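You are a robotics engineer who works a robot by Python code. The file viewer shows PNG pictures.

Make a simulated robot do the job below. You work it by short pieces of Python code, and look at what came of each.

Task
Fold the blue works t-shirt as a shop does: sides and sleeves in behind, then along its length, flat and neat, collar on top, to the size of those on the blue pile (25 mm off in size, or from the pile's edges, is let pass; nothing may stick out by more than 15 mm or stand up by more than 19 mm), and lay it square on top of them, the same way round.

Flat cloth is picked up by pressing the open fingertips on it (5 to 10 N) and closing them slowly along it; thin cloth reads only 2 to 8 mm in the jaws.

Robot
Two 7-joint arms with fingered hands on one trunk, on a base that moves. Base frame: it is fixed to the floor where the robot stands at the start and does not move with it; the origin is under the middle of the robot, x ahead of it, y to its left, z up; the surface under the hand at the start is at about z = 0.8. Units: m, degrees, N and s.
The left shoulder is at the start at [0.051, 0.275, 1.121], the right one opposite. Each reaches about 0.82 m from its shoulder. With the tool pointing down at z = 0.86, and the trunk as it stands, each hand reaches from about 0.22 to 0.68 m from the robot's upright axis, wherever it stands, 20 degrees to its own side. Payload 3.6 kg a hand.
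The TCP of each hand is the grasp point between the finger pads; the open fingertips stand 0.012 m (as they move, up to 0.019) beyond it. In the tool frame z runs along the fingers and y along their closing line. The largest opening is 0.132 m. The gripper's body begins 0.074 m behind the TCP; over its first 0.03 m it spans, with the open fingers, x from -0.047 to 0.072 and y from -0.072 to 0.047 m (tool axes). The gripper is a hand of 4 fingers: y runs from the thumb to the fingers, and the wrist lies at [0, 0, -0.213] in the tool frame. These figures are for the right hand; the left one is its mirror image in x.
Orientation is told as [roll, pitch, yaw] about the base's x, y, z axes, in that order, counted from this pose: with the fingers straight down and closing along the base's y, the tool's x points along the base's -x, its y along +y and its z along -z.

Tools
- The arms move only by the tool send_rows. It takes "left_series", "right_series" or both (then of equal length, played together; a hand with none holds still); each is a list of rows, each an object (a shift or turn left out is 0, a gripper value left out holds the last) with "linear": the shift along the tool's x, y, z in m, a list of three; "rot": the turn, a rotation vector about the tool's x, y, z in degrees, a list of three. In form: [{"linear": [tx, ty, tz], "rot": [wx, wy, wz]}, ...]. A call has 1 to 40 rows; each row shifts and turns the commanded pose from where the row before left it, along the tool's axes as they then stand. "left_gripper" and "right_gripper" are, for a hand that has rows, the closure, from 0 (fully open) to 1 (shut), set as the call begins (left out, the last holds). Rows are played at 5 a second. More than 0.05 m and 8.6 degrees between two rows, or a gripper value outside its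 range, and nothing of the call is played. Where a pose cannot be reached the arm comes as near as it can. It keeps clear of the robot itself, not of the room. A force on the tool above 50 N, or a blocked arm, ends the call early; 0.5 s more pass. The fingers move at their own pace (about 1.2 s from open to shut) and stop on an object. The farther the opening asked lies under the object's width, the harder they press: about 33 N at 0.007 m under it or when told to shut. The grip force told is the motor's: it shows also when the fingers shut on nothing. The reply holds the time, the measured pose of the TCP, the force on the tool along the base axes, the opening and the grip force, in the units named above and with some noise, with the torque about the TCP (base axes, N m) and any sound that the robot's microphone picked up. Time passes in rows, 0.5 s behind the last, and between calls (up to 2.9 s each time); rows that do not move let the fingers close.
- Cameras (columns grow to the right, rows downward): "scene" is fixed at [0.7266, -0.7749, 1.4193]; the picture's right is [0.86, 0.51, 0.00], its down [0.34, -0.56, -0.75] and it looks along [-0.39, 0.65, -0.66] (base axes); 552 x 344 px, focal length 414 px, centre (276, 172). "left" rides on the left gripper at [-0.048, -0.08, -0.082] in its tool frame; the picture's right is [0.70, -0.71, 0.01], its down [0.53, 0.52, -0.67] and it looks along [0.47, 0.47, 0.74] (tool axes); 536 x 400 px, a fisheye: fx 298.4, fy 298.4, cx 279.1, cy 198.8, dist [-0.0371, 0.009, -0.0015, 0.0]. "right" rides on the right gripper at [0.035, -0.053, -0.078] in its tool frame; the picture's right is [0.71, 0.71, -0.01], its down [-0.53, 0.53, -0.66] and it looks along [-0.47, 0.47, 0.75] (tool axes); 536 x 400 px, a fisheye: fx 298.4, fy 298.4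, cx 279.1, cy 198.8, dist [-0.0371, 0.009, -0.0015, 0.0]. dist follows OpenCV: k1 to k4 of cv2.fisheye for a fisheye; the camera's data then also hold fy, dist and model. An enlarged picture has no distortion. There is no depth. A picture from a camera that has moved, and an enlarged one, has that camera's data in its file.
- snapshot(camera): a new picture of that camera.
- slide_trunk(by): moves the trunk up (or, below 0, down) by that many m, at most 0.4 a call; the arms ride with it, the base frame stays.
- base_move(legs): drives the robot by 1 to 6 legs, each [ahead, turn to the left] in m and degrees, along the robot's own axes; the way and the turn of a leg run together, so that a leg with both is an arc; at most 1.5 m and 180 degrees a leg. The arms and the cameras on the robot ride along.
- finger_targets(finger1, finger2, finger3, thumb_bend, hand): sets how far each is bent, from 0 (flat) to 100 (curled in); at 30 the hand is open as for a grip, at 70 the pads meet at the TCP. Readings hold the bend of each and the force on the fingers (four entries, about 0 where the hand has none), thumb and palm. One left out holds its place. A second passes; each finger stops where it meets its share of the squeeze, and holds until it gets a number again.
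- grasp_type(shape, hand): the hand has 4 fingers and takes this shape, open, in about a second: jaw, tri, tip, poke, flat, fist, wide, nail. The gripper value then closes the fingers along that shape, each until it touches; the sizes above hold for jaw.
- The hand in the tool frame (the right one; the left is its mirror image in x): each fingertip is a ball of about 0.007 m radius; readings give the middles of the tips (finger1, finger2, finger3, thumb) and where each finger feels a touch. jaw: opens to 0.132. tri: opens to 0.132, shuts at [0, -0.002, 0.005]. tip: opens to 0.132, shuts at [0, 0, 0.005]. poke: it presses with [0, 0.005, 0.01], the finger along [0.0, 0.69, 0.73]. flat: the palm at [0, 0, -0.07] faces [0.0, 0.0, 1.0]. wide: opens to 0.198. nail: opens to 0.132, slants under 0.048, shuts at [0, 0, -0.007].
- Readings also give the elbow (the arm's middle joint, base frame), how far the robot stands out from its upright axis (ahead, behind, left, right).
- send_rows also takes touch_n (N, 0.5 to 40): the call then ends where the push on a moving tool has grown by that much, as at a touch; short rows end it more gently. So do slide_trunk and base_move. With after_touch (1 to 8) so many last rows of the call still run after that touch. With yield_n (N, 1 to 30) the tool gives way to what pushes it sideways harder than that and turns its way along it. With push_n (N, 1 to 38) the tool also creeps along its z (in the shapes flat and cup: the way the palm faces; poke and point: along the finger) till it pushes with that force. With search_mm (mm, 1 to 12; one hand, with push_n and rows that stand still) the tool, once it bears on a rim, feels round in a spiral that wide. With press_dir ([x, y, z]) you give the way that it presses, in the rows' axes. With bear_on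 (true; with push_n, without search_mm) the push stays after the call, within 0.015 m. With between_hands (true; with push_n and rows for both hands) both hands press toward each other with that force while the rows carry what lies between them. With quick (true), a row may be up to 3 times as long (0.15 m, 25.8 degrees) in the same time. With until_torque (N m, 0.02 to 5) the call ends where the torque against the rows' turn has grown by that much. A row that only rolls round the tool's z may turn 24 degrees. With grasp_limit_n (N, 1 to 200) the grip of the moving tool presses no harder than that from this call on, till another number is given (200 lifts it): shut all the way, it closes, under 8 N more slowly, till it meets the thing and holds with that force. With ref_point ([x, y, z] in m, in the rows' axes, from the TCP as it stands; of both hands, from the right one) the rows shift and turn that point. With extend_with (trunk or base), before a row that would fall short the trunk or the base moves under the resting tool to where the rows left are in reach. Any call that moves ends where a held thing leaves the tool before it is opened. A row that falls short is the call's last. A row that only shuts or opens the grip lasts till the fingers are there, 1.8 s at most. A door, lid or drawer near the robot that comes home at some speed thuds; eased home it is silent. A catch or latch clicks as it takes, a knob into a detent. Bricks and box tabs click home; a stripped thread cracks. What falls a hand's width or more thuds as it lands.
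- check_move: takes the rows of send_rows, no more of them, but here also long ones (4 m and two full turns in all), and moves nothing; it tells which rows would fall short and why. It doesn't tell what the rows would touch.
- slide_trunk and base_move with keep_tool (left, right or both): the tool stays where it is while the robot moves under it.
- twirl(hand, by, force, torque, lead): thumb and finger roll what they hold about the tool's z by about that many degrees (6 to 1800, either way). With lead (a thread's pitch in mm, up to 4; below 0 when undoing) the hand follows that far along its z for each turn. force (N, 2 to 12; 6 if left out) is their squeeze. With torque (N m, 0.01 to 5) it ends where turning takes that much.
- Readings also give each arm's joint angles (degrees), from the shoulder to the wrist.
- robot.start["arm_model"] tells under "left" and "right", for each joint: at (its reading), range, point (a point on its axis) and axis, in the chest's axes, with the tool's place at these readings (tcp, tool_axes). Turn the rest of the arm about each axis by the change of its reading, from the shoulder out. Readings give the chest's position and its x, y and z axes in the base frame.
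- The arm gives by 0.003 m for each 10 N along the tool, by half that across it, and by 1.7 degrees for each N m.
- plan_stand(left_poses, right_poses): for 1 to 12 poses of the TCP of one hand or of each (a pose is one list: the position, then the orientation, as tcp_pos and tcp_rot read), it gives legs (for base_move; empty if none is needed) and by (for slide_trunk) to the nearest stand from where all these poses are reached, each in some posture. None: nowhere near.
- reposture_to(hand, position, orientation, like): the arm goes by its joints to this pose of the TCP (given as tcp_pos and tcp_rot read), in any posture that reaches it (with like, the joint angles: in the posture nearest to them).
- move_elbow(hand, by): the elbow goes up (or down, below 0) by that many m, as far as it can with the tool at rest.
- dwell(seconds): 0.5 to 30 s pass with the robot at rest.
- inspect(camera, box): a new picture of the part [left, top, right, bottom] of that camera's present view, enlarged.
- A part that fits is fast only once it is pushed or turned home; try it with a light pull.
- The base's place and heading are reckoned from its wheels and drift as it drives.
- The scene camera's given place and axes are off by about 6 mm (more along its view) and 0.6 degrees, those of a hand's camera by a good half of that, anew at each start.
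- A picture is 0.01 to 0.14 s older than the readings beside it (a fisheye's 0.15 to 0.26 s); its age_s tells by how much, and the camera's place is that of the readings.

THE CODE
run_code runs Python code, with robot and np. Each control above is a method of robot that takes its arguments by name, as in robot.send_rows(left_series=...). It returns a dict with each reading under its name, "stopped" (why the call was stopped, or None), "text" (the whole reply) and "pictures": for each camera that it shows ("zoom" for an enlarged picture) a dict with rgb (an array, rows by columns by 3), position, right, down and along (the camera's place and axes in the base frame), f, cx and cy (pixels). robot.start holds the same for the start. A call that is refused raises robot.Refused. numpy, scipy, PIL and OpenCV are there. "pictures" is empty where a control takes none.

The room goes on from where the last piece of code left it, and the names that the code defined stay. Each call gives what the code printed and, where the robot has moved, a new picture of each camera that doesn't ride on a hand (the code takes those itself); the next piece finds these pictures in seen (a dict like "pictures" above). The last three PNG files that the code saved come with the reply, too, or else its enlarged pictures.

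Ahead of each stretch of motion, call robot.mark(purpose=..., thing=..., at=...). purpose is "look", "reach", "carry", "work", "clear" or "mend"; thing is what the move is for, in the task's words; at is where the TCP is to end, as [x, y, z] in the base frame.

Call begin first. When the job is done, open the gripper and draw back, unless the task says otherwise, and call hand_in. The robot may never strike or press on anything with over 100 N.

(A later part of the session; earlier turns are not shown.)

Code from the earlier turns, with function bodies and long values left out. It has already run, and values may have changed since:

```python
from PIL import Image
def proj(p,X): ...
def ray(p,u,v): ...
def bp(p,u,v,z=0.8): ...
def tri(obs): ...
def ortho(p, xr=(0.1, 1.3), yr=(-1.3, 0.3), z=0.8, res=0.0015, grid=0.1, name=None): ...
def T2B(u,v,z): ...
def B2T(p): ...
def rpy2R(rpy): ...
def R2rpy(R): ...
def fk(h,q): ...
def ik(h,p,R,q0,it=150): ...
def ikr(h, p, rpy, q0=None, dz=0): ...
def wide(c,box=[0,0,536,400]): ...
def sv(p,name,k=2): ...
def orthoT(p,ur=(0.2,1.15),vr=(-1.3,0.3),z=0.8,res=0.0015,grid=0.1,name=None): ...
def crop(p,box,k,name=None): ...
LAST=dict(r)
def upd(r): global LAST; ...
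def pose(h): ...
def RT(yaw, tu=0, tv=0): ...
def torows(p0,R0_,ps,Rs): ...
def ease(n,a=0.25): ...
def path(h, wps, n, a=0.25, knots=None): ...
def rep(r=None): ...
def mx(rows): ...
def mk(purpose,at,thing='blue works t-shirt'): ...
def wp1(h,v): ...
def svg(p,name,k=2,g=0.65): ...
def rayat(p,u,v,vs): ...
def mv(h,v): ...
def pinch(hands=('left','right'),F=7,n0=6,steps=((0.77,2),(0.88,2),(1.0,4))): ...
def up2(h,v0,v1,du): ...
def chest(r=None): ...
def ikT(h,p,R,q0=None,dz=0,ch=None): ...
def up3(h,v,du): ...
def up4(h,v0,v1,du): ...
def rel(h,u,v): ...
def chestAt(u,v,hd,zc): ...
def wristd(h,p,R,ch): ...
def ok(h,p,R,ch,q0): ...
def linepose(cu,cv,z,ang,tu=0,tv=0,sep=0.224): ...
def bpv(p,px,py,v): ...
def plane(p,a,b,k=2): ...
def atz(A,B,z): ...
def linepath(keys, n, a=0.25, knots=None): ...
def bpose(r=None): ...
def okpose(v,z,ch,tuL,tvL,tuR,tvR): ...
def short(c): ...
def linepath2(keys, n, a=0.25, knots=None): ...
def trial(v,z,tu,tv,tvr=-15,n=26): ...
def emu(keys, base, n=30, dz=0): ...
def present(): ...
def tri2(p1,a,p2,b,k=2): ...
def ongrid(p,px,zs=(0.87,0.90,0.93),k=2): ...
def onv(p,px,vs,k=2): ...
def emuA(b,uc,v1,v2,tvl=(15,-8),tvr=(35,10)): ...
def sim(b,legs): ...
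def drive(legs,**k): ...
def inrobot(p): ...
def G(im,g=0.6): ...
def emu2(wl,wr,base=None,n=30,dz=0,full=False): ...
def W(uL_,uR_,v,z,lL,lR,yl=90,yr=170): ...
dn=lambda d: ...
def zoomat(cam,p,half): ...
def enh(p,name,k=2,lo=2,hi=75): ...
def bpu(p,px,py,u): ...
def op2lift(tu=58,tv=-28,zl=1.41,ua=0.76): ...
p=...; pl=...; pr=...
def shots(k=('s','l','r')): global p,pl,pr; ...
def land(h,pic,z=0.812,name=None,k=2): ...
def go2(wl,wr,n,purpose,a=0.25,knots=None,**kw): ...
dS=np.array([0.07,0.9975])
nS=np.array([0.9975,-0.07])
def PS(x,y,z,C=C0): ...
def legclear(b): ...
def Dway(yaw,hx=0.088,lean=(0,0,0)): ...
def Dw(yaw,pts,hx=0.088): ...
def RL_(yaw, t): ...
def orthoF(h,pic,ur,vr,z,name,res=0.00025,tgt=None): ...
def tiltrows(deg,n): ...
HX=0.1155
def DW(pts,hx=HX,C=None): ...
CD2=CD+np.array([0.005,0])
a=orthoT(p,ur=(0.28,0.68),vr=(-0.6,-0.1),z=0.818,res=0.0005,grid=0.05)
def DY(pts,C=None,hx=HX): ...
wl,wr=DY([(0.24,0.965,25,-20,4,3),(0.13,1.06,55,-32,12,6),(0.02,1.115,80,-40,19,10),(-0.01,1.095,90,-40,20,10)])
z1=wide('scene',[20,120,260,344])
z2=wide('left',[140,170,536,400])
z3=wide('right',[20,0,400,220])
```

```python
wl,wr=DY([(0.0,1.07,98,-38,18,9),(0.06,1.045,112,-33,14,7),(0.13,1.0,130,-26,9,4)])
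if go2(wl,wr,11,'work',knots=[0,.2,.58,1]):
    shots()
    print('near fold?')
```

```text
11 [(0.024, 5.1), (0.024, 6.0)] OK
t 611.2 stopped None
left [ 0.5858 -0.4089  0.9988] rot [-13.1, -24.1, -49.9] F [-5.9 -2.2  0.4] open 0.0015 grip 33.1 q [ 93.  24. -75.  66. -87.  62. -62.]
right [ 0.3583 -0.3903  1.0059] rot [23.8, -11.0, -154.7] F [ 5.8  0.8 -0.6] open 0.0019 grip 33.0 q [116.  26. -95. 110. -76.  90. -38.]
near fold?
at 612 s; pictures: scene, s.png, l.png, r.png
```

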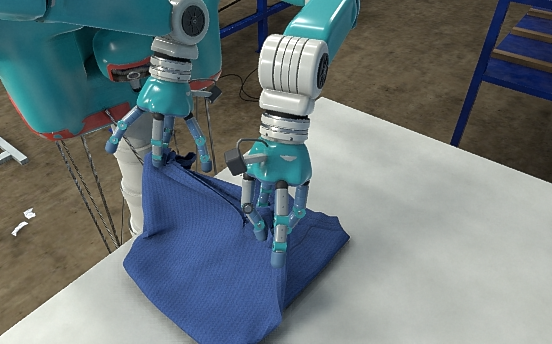

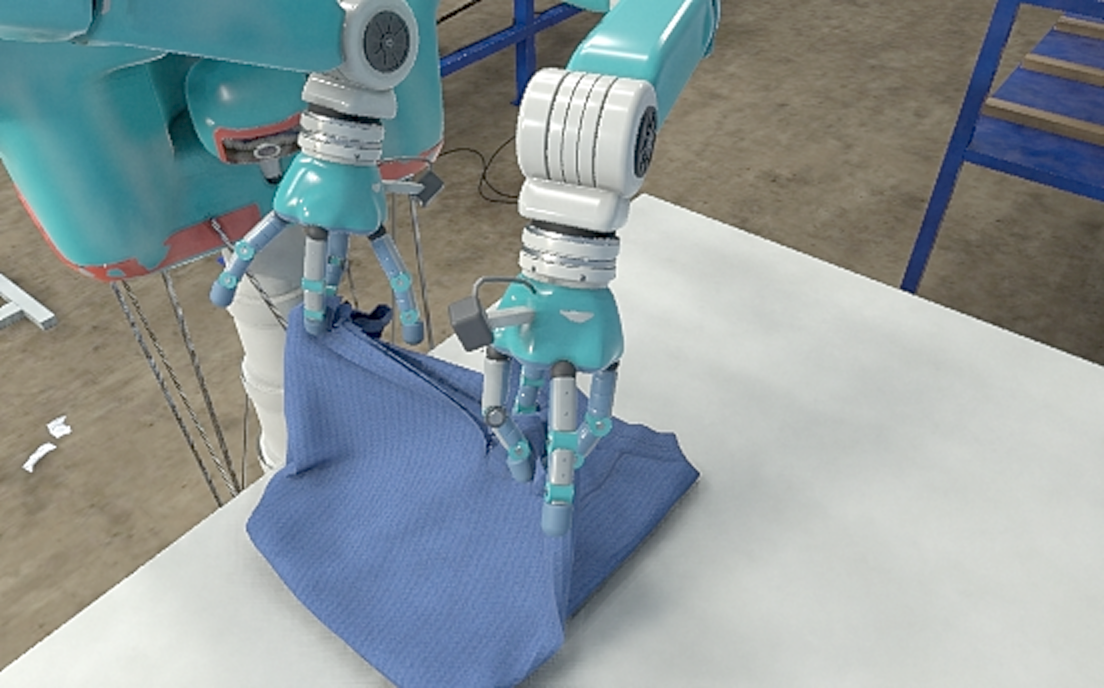

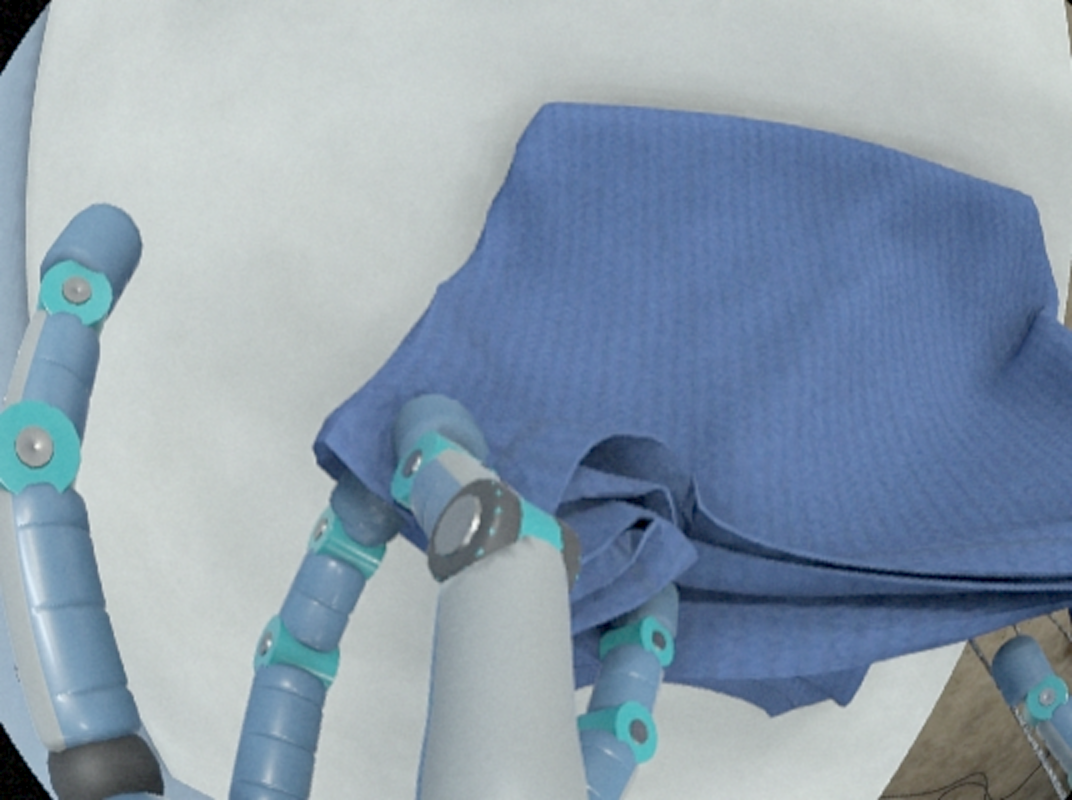

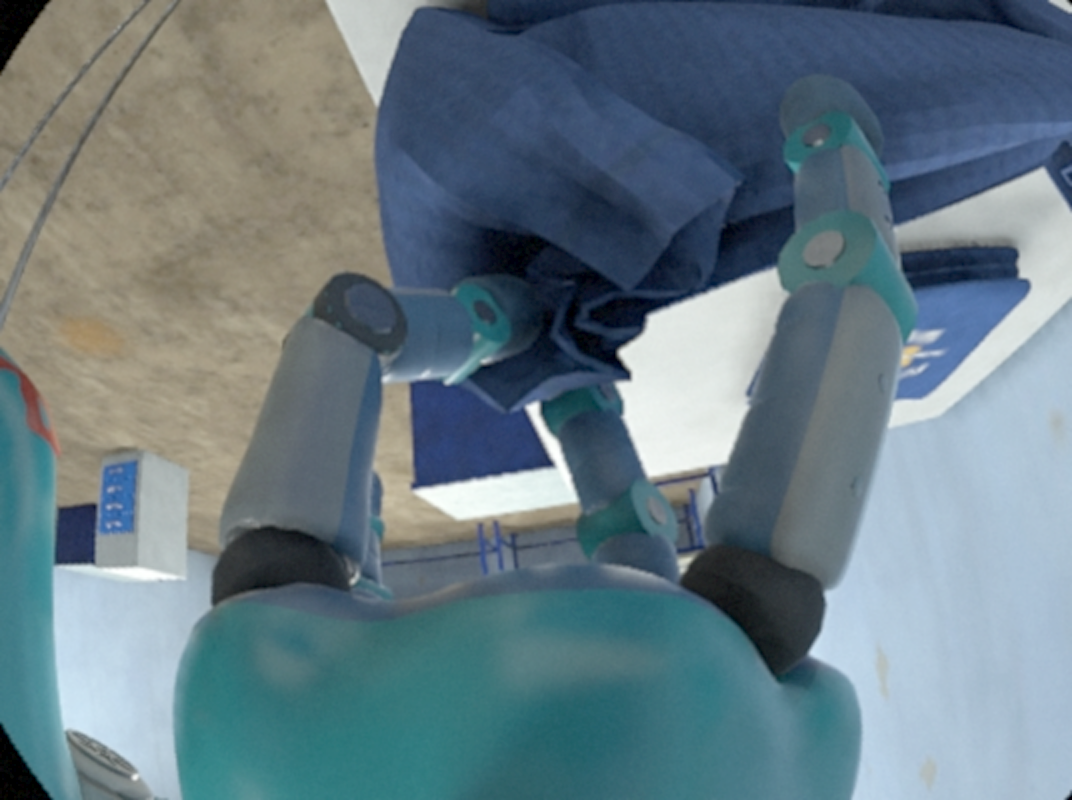

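```python
shots();rep();print(CD2,dS,nS)
```

```text
t 611.2 stopped None
left [ 0.5858 -0.4089  0.9988] rot [-13.1, -24.1, -49.9] F [-5.9 -2.2  0.4] open 0.0015 grip 33.1 q [ 93.  24. -75.  66. -87.  62. -62.]
right [ 0.3583 -0.3903  1.0059] rot [23.8, -11.0, -154.7] F [ 5.8  0.8 -0.6] open 0.0019 grip 33.0 q [116.  26. -95. 110. -76.  90. -38.]
[ 0.464  -0.5295] [0.07   0.9975] [ 0.9975 -0.07  ]
at 612 s; pictures: s.png, l.png, r.png
```

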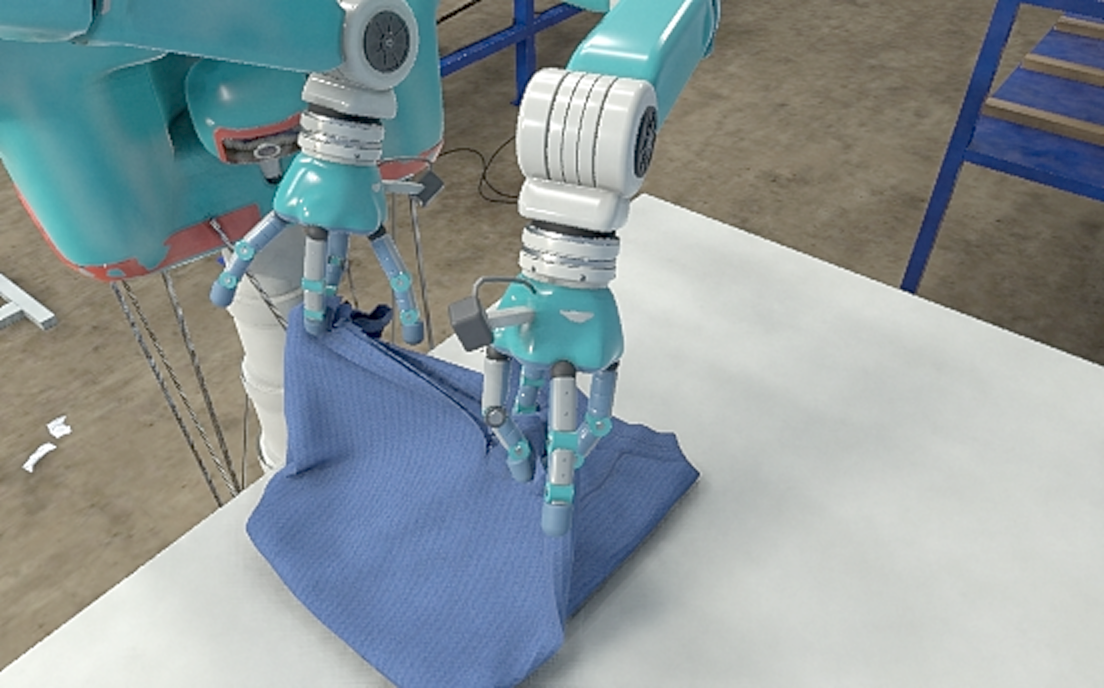

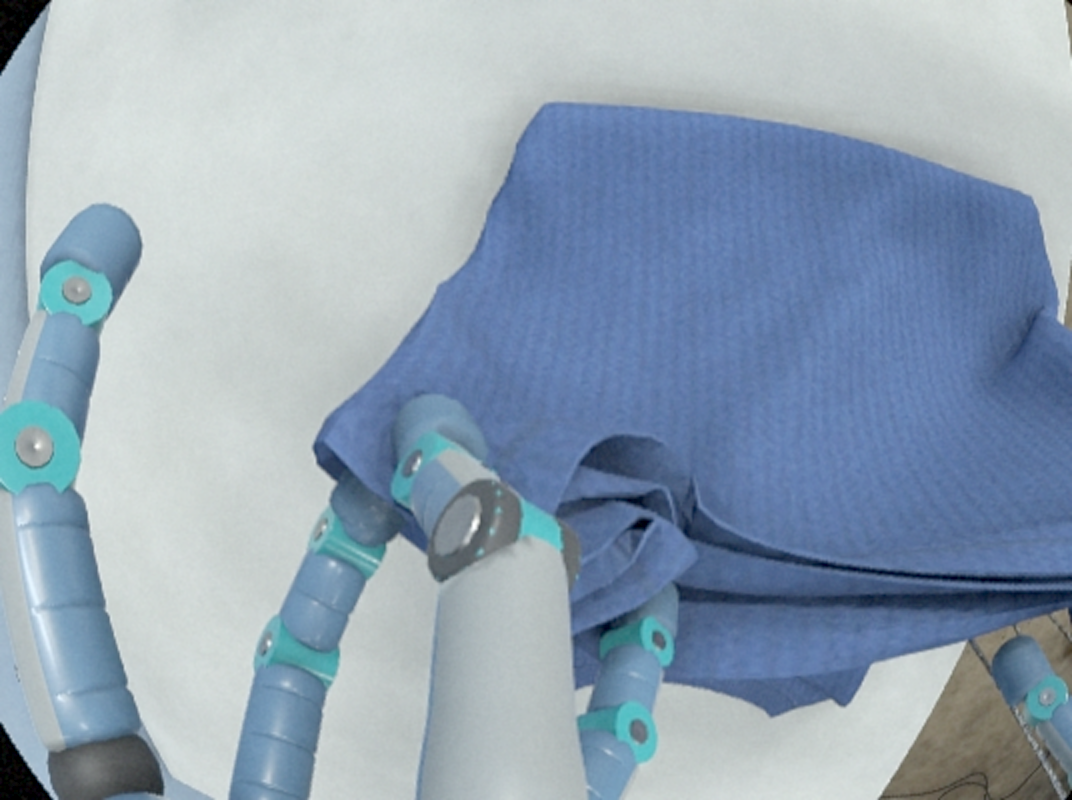

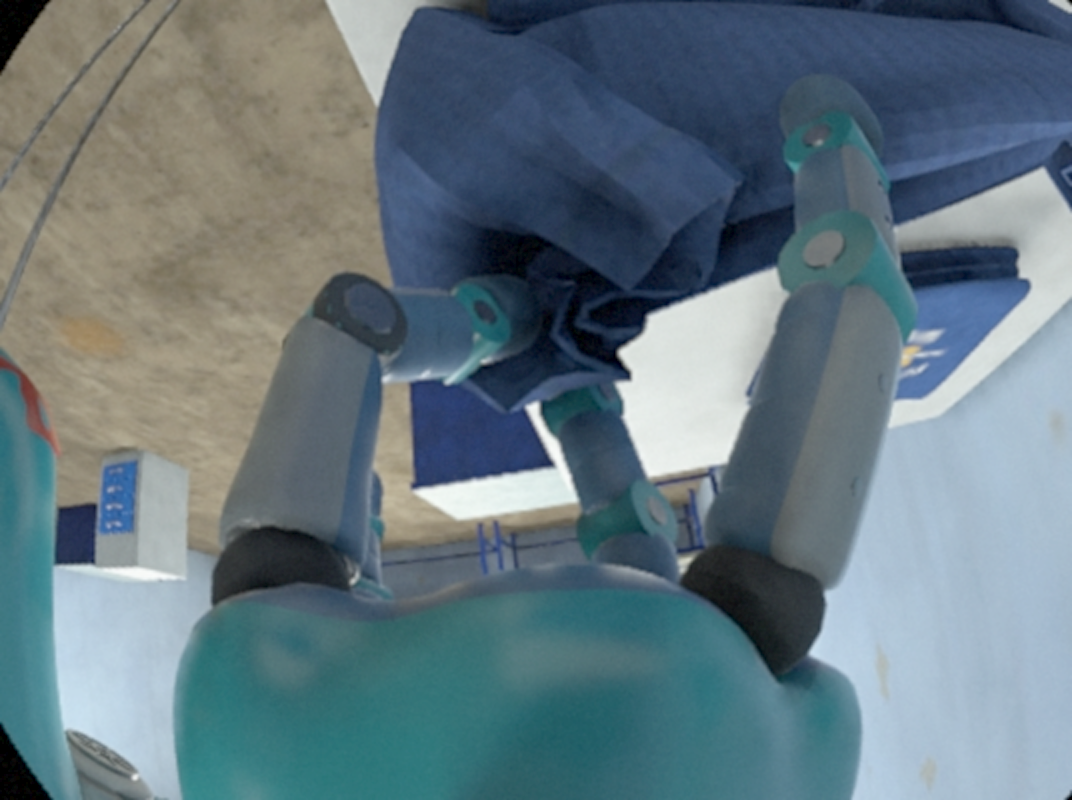

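```python
for h in ('left','right'):
    P,R=pose(h);print(h,'z',B2T(R[:,2]).round(2),'y',B2T(R[:,1]).round(2),'x',B2T(R[:,0]).round(2))
    print([B2T(P+R@t).round(3) for t in np.array(LAST[h+'_fingertips'])])
print(tri2(p,(247,528),pl,(1030,196)))
for z in (0.80,0.82,0.84,0.86):
    print(z,B2T(bp(p,247/2,528/2,z)).round(3),B2T(bp(pl,1030/2,196/2,z)).round(3),B2T(bp(pl,545/2,102/2,z)).round(3),B2T(bp(pl,780/2,120/2,z)).round(3))
im=G(orthoT(pl,ur=(0.28,0.72),vr=(-0.62,-0.1),z=0.82,res=0.0006,grid=0.05));Image.fromarray(im).save('o1.png')
im=G(orthoT(p,ur=(0.28,0.72),vr=(-0.62,-0.1),z=0.82,res=0.0006,grid=0.05));Image.fromarray(im).save('o2.png')
```

```text
left z [ 0.14 -0.43 -0.89] y [ 0.73  0.65 -0.2 ] x [-0.67  0.62 -0.41]
[array([ 0.637, -0.457,  1.026]), array([ 0.591, -0.406,  0.994]), array([ 0.535, -0.363,  0.964]), array([ 0.583, -0.415,  0.994])]
right z [ 0.07 -0.44 -0.9 ] y [ 0.55 -0.73  0.4 ] x [ 0.83  0.52 -0.19]
[array([ 0.42 , -0.353,  0.988]), array([ 0.361, -0.395,  1.001]), array([ 0.296, -0.431,  1.017]), array([ 0.355, -0.386,  1.002])]
(array([ 0.352, -0.503,  0.847]), np.float64(0.009))
0.8 [ 0.319 -0.489  0.8  ] [ 0.311 -0.513  0.8  ] [ 0.597 -0.528  0.8  ] [ 0.475 -0.526  0.8  ]
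0.82 [ 0.336 -0.495  0.82 ] [ 0.326 -0.509  0.82 ] [ 0.593 -0.523  0.82 ] [ 0.479 -0.521  0.82 ]
0.84 [ 0.352 -0.502  0.84 ] [ 0.341 -0.505  0.84 ] [ 0.59  -0.519  0.84 ] [ 0.484 -0.517  0.84 ]
0.86 [ 0.368 -0.508  0.86 ] [ 0.356 -0.502  0.86 ] [ 0.586 -0.514  0.86 ] [ 0.488 -0.513  0.86 ]
at 612 s; pictures: o1.png, o2.png
```

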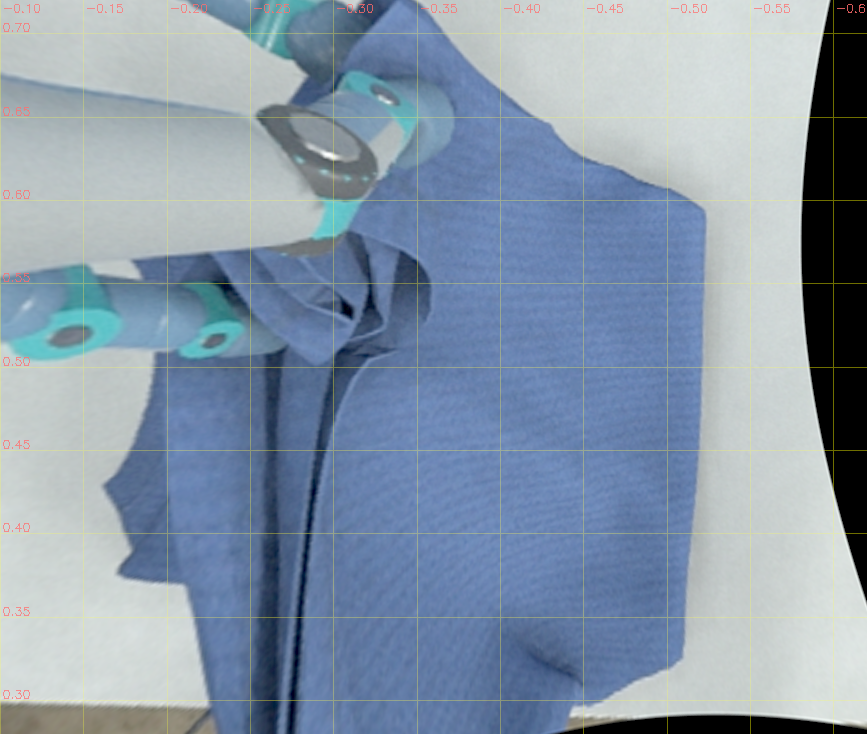

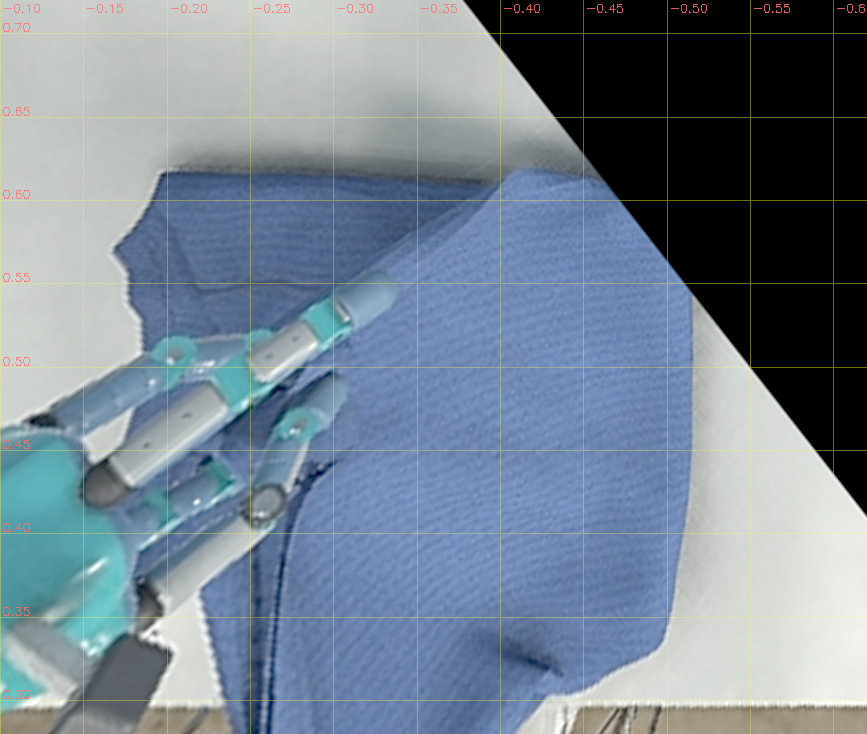

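```python
def chk(wl,wr,n=24):
    ser={}
    if wl: ser['left_series']=path('left',wl,n,a=0.25)
    if wr: ser['right_series']=path('right',wr,n,a=0.25)
    return short(robot.check_move(**ser))
for pts in ([(0.20,0.955,150,-15,6,0),(0.27,0.89,170,-6,3,0),(0.312,0.85,180,0,0,0)],
            [(0.20,0.955,145,-18,8,4),(0.27,0.89,160,-10,8,4),(0.312,0.85,165,-5,8,4)]):
    print(chk(*DY(pts,hx=0.109)))
print(robot.start['arm_model']['left'].keys() if hasattr(robot.start['arm_model']['left'],'keys') else '')
am=robot.start['arm_model']
for h in am:
    j=am[h]['joints'] if 'joints' in am[h] else am[h]
    try: print(h,[x['range'] for x in j])
    except Exception as e: print(str(am[h])[:600])
```

```text
OK
OK
dict_keys(['at', 'range', 'point', 'axis', 'slides', 'tcp', 'tool_axes'])
{'at': [103.44, 23.43, -57.8, 82.24, -79.97, 107.06, -7.26], 'range': [[-66.0, 170.0], [-23.0, 147.0], [-147.0, 147.0], [2.0, 144.0], [-164.0, 164.0], [-115.0, 115.0], [-172.0, 172.0]], 'point': [[0.019, 0.2146, 0.0015], [0.0385, 0.2754, 0.0251], [0.129, 0.2787, 0.0489], [0.3391, 0.2584, 0.1121], [0.376, 0.1757, 0.1459], [0.3949, -0.0102, 0.2044], [0.3976, -0.0102, 0.1495]], 'axis': [[0.0003, -0.9554, -0.2955], [-0.2332, -0.2874, 0.929], [-0.9666, -0.0356, -0.2536], [0.2538, -0.2669, -0.9297], [-0.0963, 0.9495, -0.2988], [0.9919, 0.1163, 0.0501], [-0.0505, 0.0002, 0.9987]], 'slides': [False, F
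{'at': [58.41, 89.07, -27.55, 102.13, -77.4, 112.23, 121.6], 'range': [[-66.0, 170.0], [-23.0, 147.0], [-147.0, 147.0], [2.0, 144.0], [-164.0, 164.0], [-115.0, 115.0], [-172.0, 172.0]], 'point': [[0.019, -0.2145, 0.0015], [0.0361, -0.2797, 0.0106], [0.0609, -0.3692, 0.0224], [0.1432, -0.5695, 0.0632], [0.2263, -0.5501, 0.1086], [0.3759, -0.4547, 0.1914], [0.3789, -0.4543, 0.1365]], 'axis': [[-0.0003, -0.9553, 0.2956], [-0.5232, -0.2518, -0.8142], [0.2648, -0.9561, 0.1255], [-0.4761, -0.0165, 0.8792], [0.7642, 0.4869, 0.423], [-0.5285, 0.8487, -0.0221], [0.0532, 0.0071, -0.9986]], 'slides': [Fa
at 612 s; pictures: scene
```

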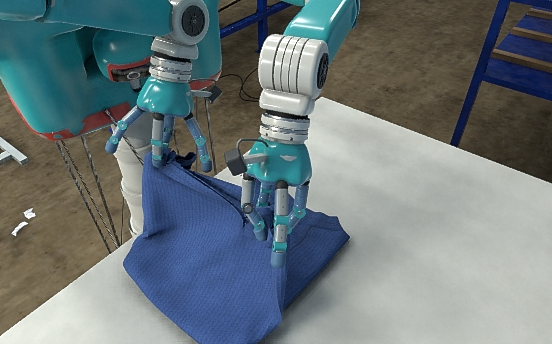

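```python
go2(*DY([(0.20,0.955,150,-15,6,0)],hx=0.107),10,'work');shots()
```

```text
10 [(0.011, 3.0), (0.011, 3.2)] OK
t 614.0 stopped None
left [ 0.584  -0.3389  0.9544] rot [-1.6, -16.6, -71.3] F [-8.  -3.5 -0.1] open 0.0015 grip 33.4 q [ 90.  29. -79.  72. -87.  68. -81.]
right [ 0.371  -0.3211  0.9593] rot [8.7, -12.2, -132.1] F [ 8.3  2.2 -0.4] open 0.0015 grip 32.7 q [108.  19. -91. 100. -78.  85. -60.]
at 615 s; pictures: scene, s.png, l.png, r.png
```

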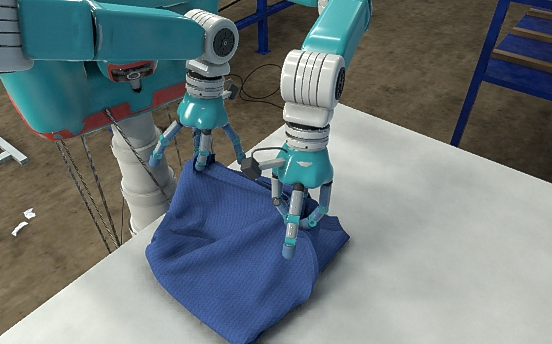

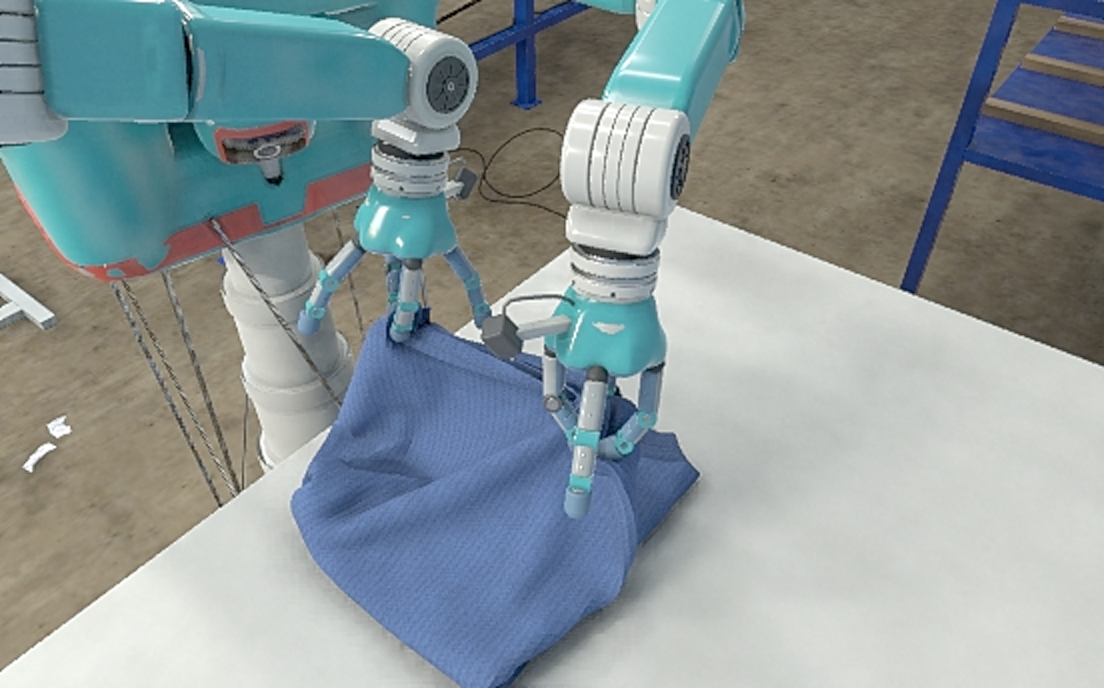

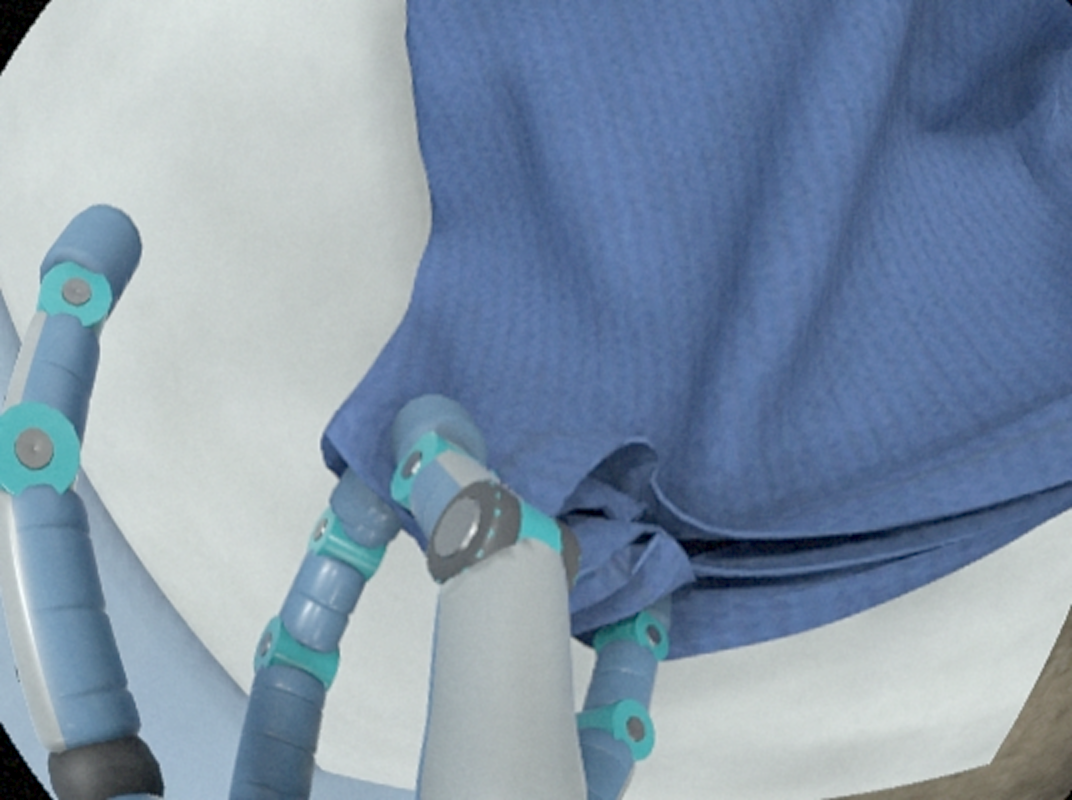

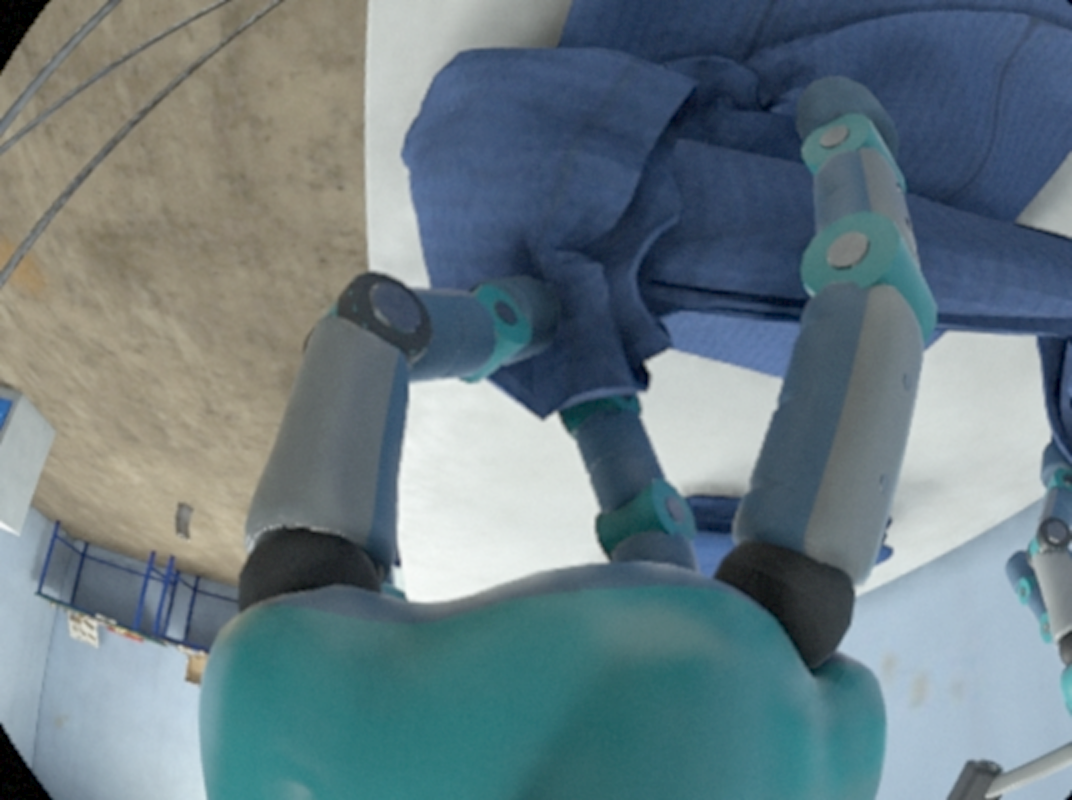

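```python
for z in (0.80,0.82,0.84,0.86):
    print(z,[B2T(bp(p,x/2,y/2,z)).round(3) for x,y in [(294,505),(300,545),(330,585),(400,640),(460,686),(510,680)]])
zs=wide('scene',[120,120,380,344]);svg(zs,'zs.png',k=2)
zl=wide('left',[130,150,400,380]);svg(zl,'zl.png',k=2)
zr=wide('right',[170,10,440,240]);svg(zr,'zr.png',k=2)
```

```text
0.8 [array([ 0.332, -0.446,  0.8  ]), array([ 0.372, -0.472,  0.8  ]), array([ 0.424, -0.482,  0.8  ]), array([ 0.508, -0.481,  0.8  ]), array([ 0.573, -0.479,  0.8  ]), array([ 0.6  , -0.452,  0.8  ])]
0.82 [array([ 0.348, -0.454,  0.82 ]), array([ 0.386, -0.478,  0.82 ]), array([ 0.437, -0.488,  0.82 ]), array([ 0.518, -0.487,  0.82 ]), array([ 0.58 , -0.486,  0.82 ]), array([ 0.607, -0.459,  0.82 ])]
0.84 [array([ 0.364, -0.461,  0.84 ]), array([ 0.401, -0.485,  0.84 ]), array([ 0.45 , -0.495,  0.84 ]), array([ 0.528, -0.494,  0.84 ]), array([ 0.588, -0.492,  0.84 ]), array([ 0.614, -0.466,  0.84 ])]
0.86 [array([ 0.379, -0.469,  0.86 ]), array([ 0.415, -0.492,  0.86 ]), array([ 0.463, -0.501,  0.86 ]), array([ 0.538, -0.5  ,  0.86 ]), array([ 0.596, -0.498,  0.86 ]), array([ 0.621, -0.474,  0.86 ])]
at 615 s; pictures: zs.png, zl.png, zr.png
```

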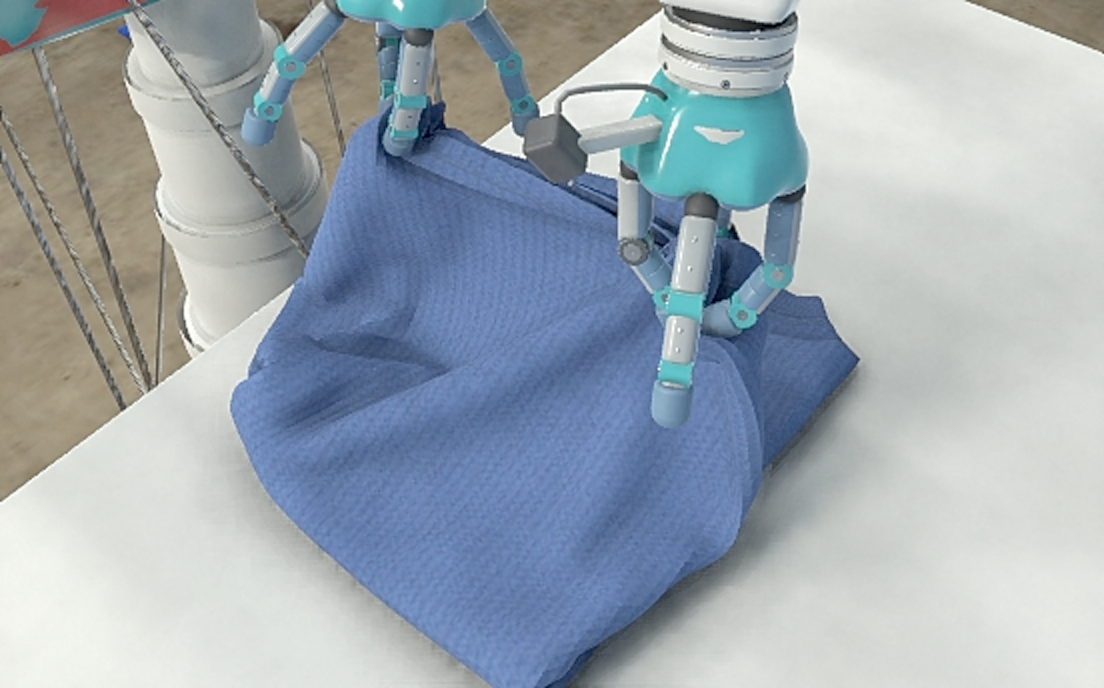

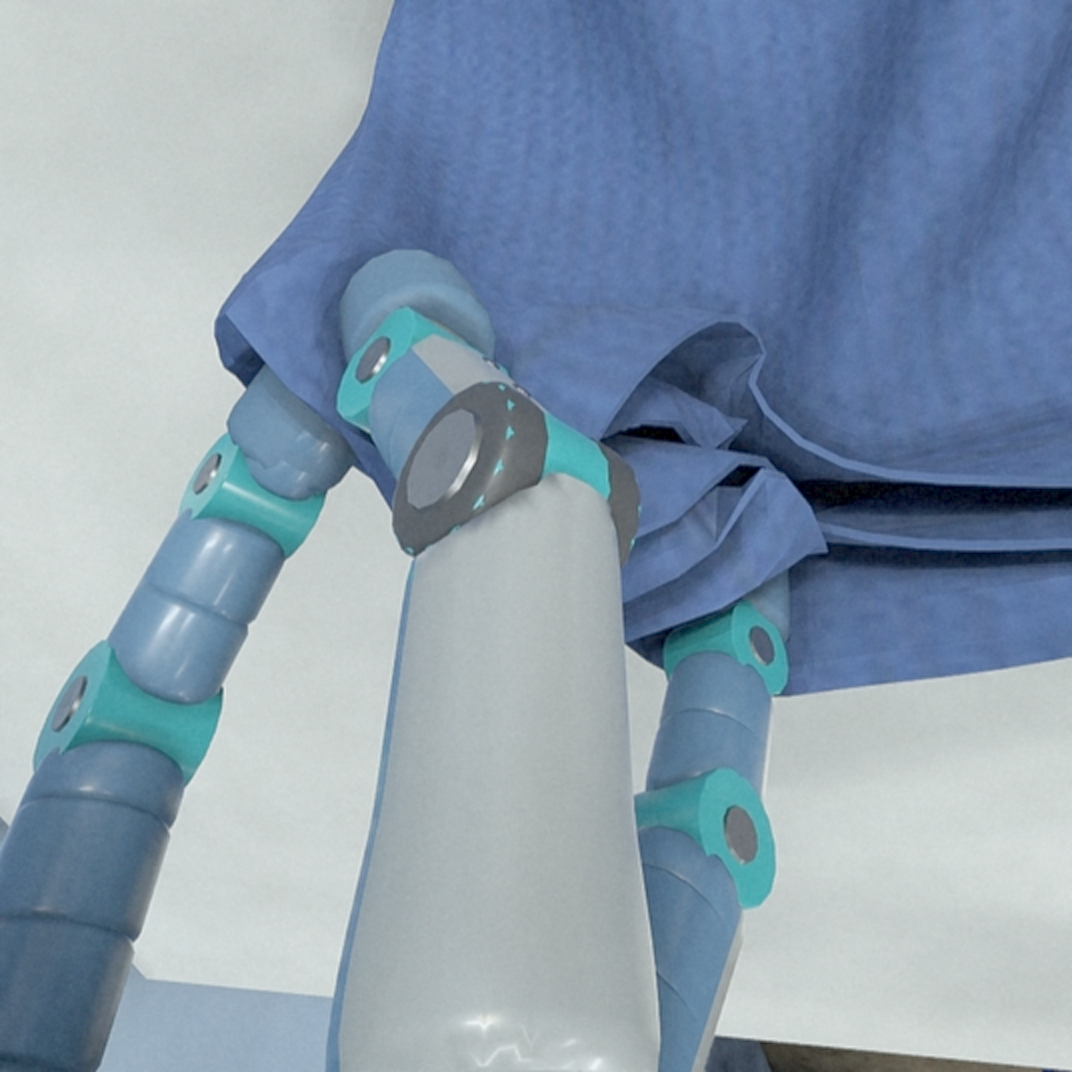

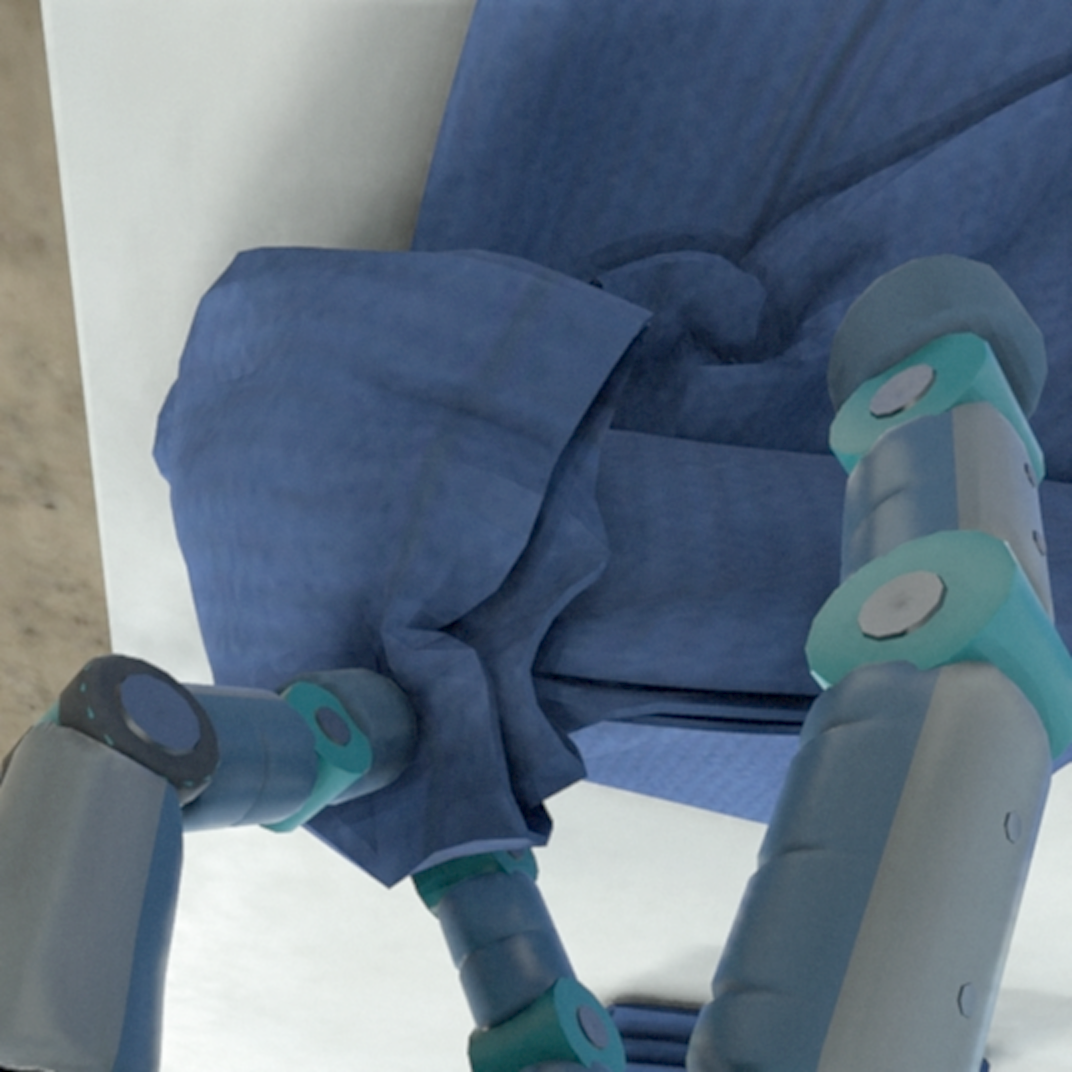

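```python
go2(*DY([(0.15,1.00,125,-22,8,4),(0.085,1.015,100,-28,10,4)],hx=0.110),14,'mend');shots()
```

```text
14 [(0.013, 4.7), (0.013, 5.1)] OK
t 617.9 stopped None
left [ 0.5816 -0.4512  1.0156] rot [-24.5, -16.6, -21.1] F [-0.2 -0.6 -0.2] open 0.0015 grip 32.7 q [ 96.  17. -74.  58. -86.  61. -35.]
right [ 0.3596 -0.4386  1.0181] rot [28.1, 0.4, 178.2] F [ 0.1  0.1 -0.2] open 0.0019 grip 33.1 q [118.  34. -99. 114. -75.  90. -12.]
at 619 s; pictures: scene, s.png, l.png, r.png
```

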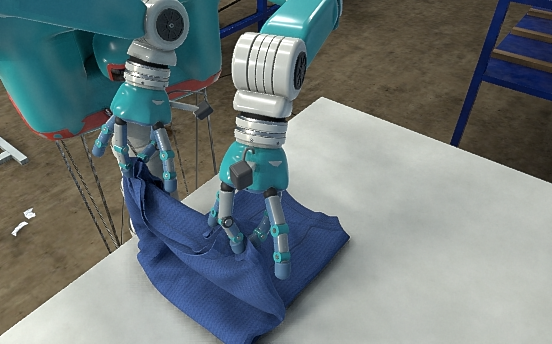

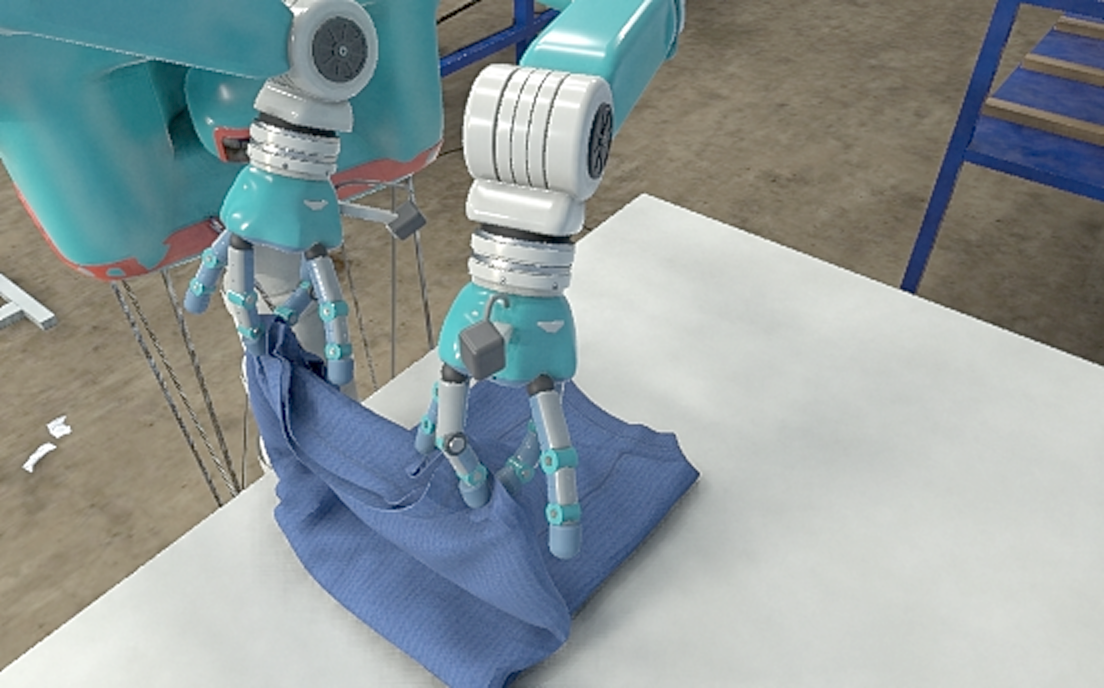

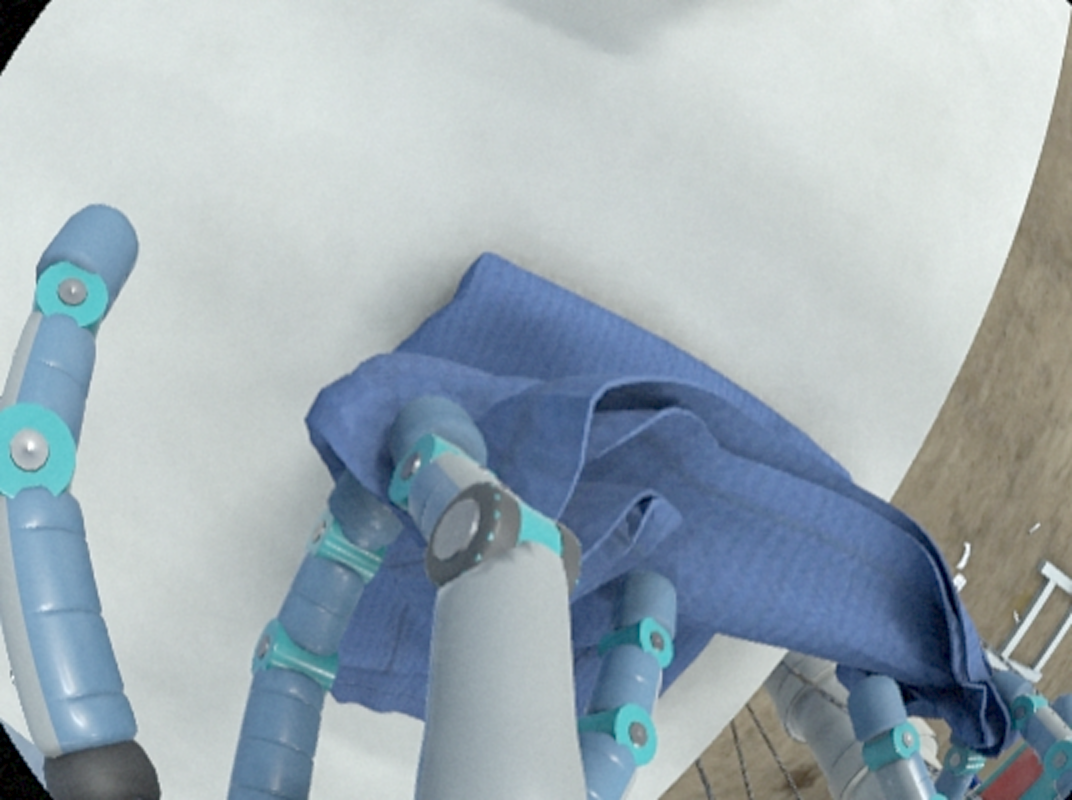

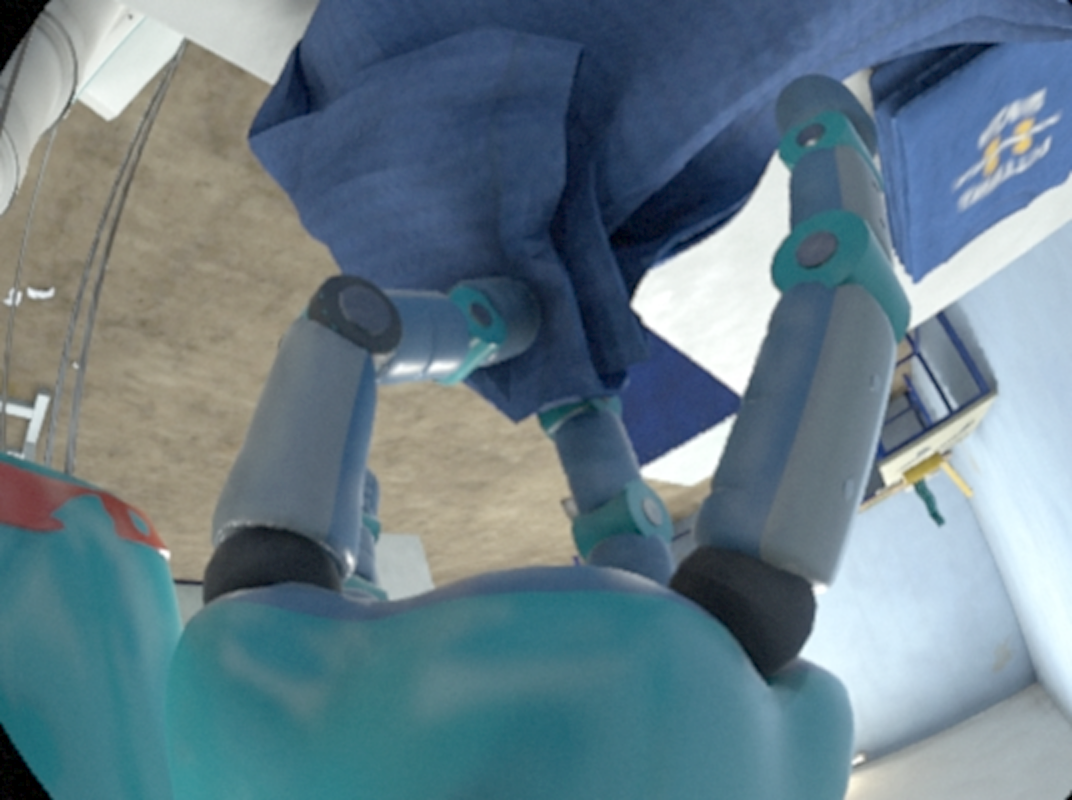

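```python
for z in (0.81,0.83,0.85):
    print(z,[B2T(bp(p,x/2,y/2,z)).round(3) for x,y in [(277,518),(305,565),(400,645),(450,686)]],[B2T(bp(pl,x/2,y/2,z)).round(3) for x,y in [(487,254),(680,348),(850,478)]])
print(chk(*DY([(0.06,1.07,112,-28,10,4),(0.02,1.05,112,-30,12,4),(0.02,1.03,112,-30,12,4)],hx=0.118)))
print(chk(*DY([(0.06,1.07,112,-28,10,4),(-0.02,1.05,112,-35,15,4),(-0.02,1.03,112,-35,15,4)],hx=0.118)))
```

```text
0.81 [array([ 0.34 , -0.469,  0.81 ]), array([ 0.399, -0.486,  0.81 ]), array([ 0.516, -0.487,  0.81 ]), array([ 0.571, -0.487,  0.81 ])] [array([ 0.597, -0.495,  0.81 ]), array([ 0.478, -0.497,  0.81 ]), array([ 0.327, -0.477,  0.81 ])]
0.83 [array([ 0.355, -0.476,  0.83 ]), array([ 0.413, -0.492,  0.83 ]), array([ 0.526, -0.493,  0.83 ]), array([ 0.579, -0.493,  0.83 ])] [array([ 0.596, -0.495,  0.83 ]), array([ 0.485, -0.497,  0.83 ]), array([ 0.343, -0.478,  0.83 ])]
0.85 [array([ 0.371, -0.483,  0.85 ]), array([ 0.426, -0.498,  0.85 ]), array([ 0.536, -0.5  ,  0.85 ]), array([ 0.587, -0.5  ,  0.85 ])] [array([ 0.595, -0.495,  0.85 ]), array([ 0.491, -0.497,  0.85 ]), array([ 0.359, -0.479,  0.85 ])]
OK
left hand would fall short: row 15, 16, 17, 18 (row 15: the arm would meet the robot's body; short by 0.012 m and 1.0 degrees; no clear posture reaches the last pose from here; it does with the base 0.1 m ahead and 0.0 to the left; it does with the tool turned
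at 619 s; pictures: scene
```

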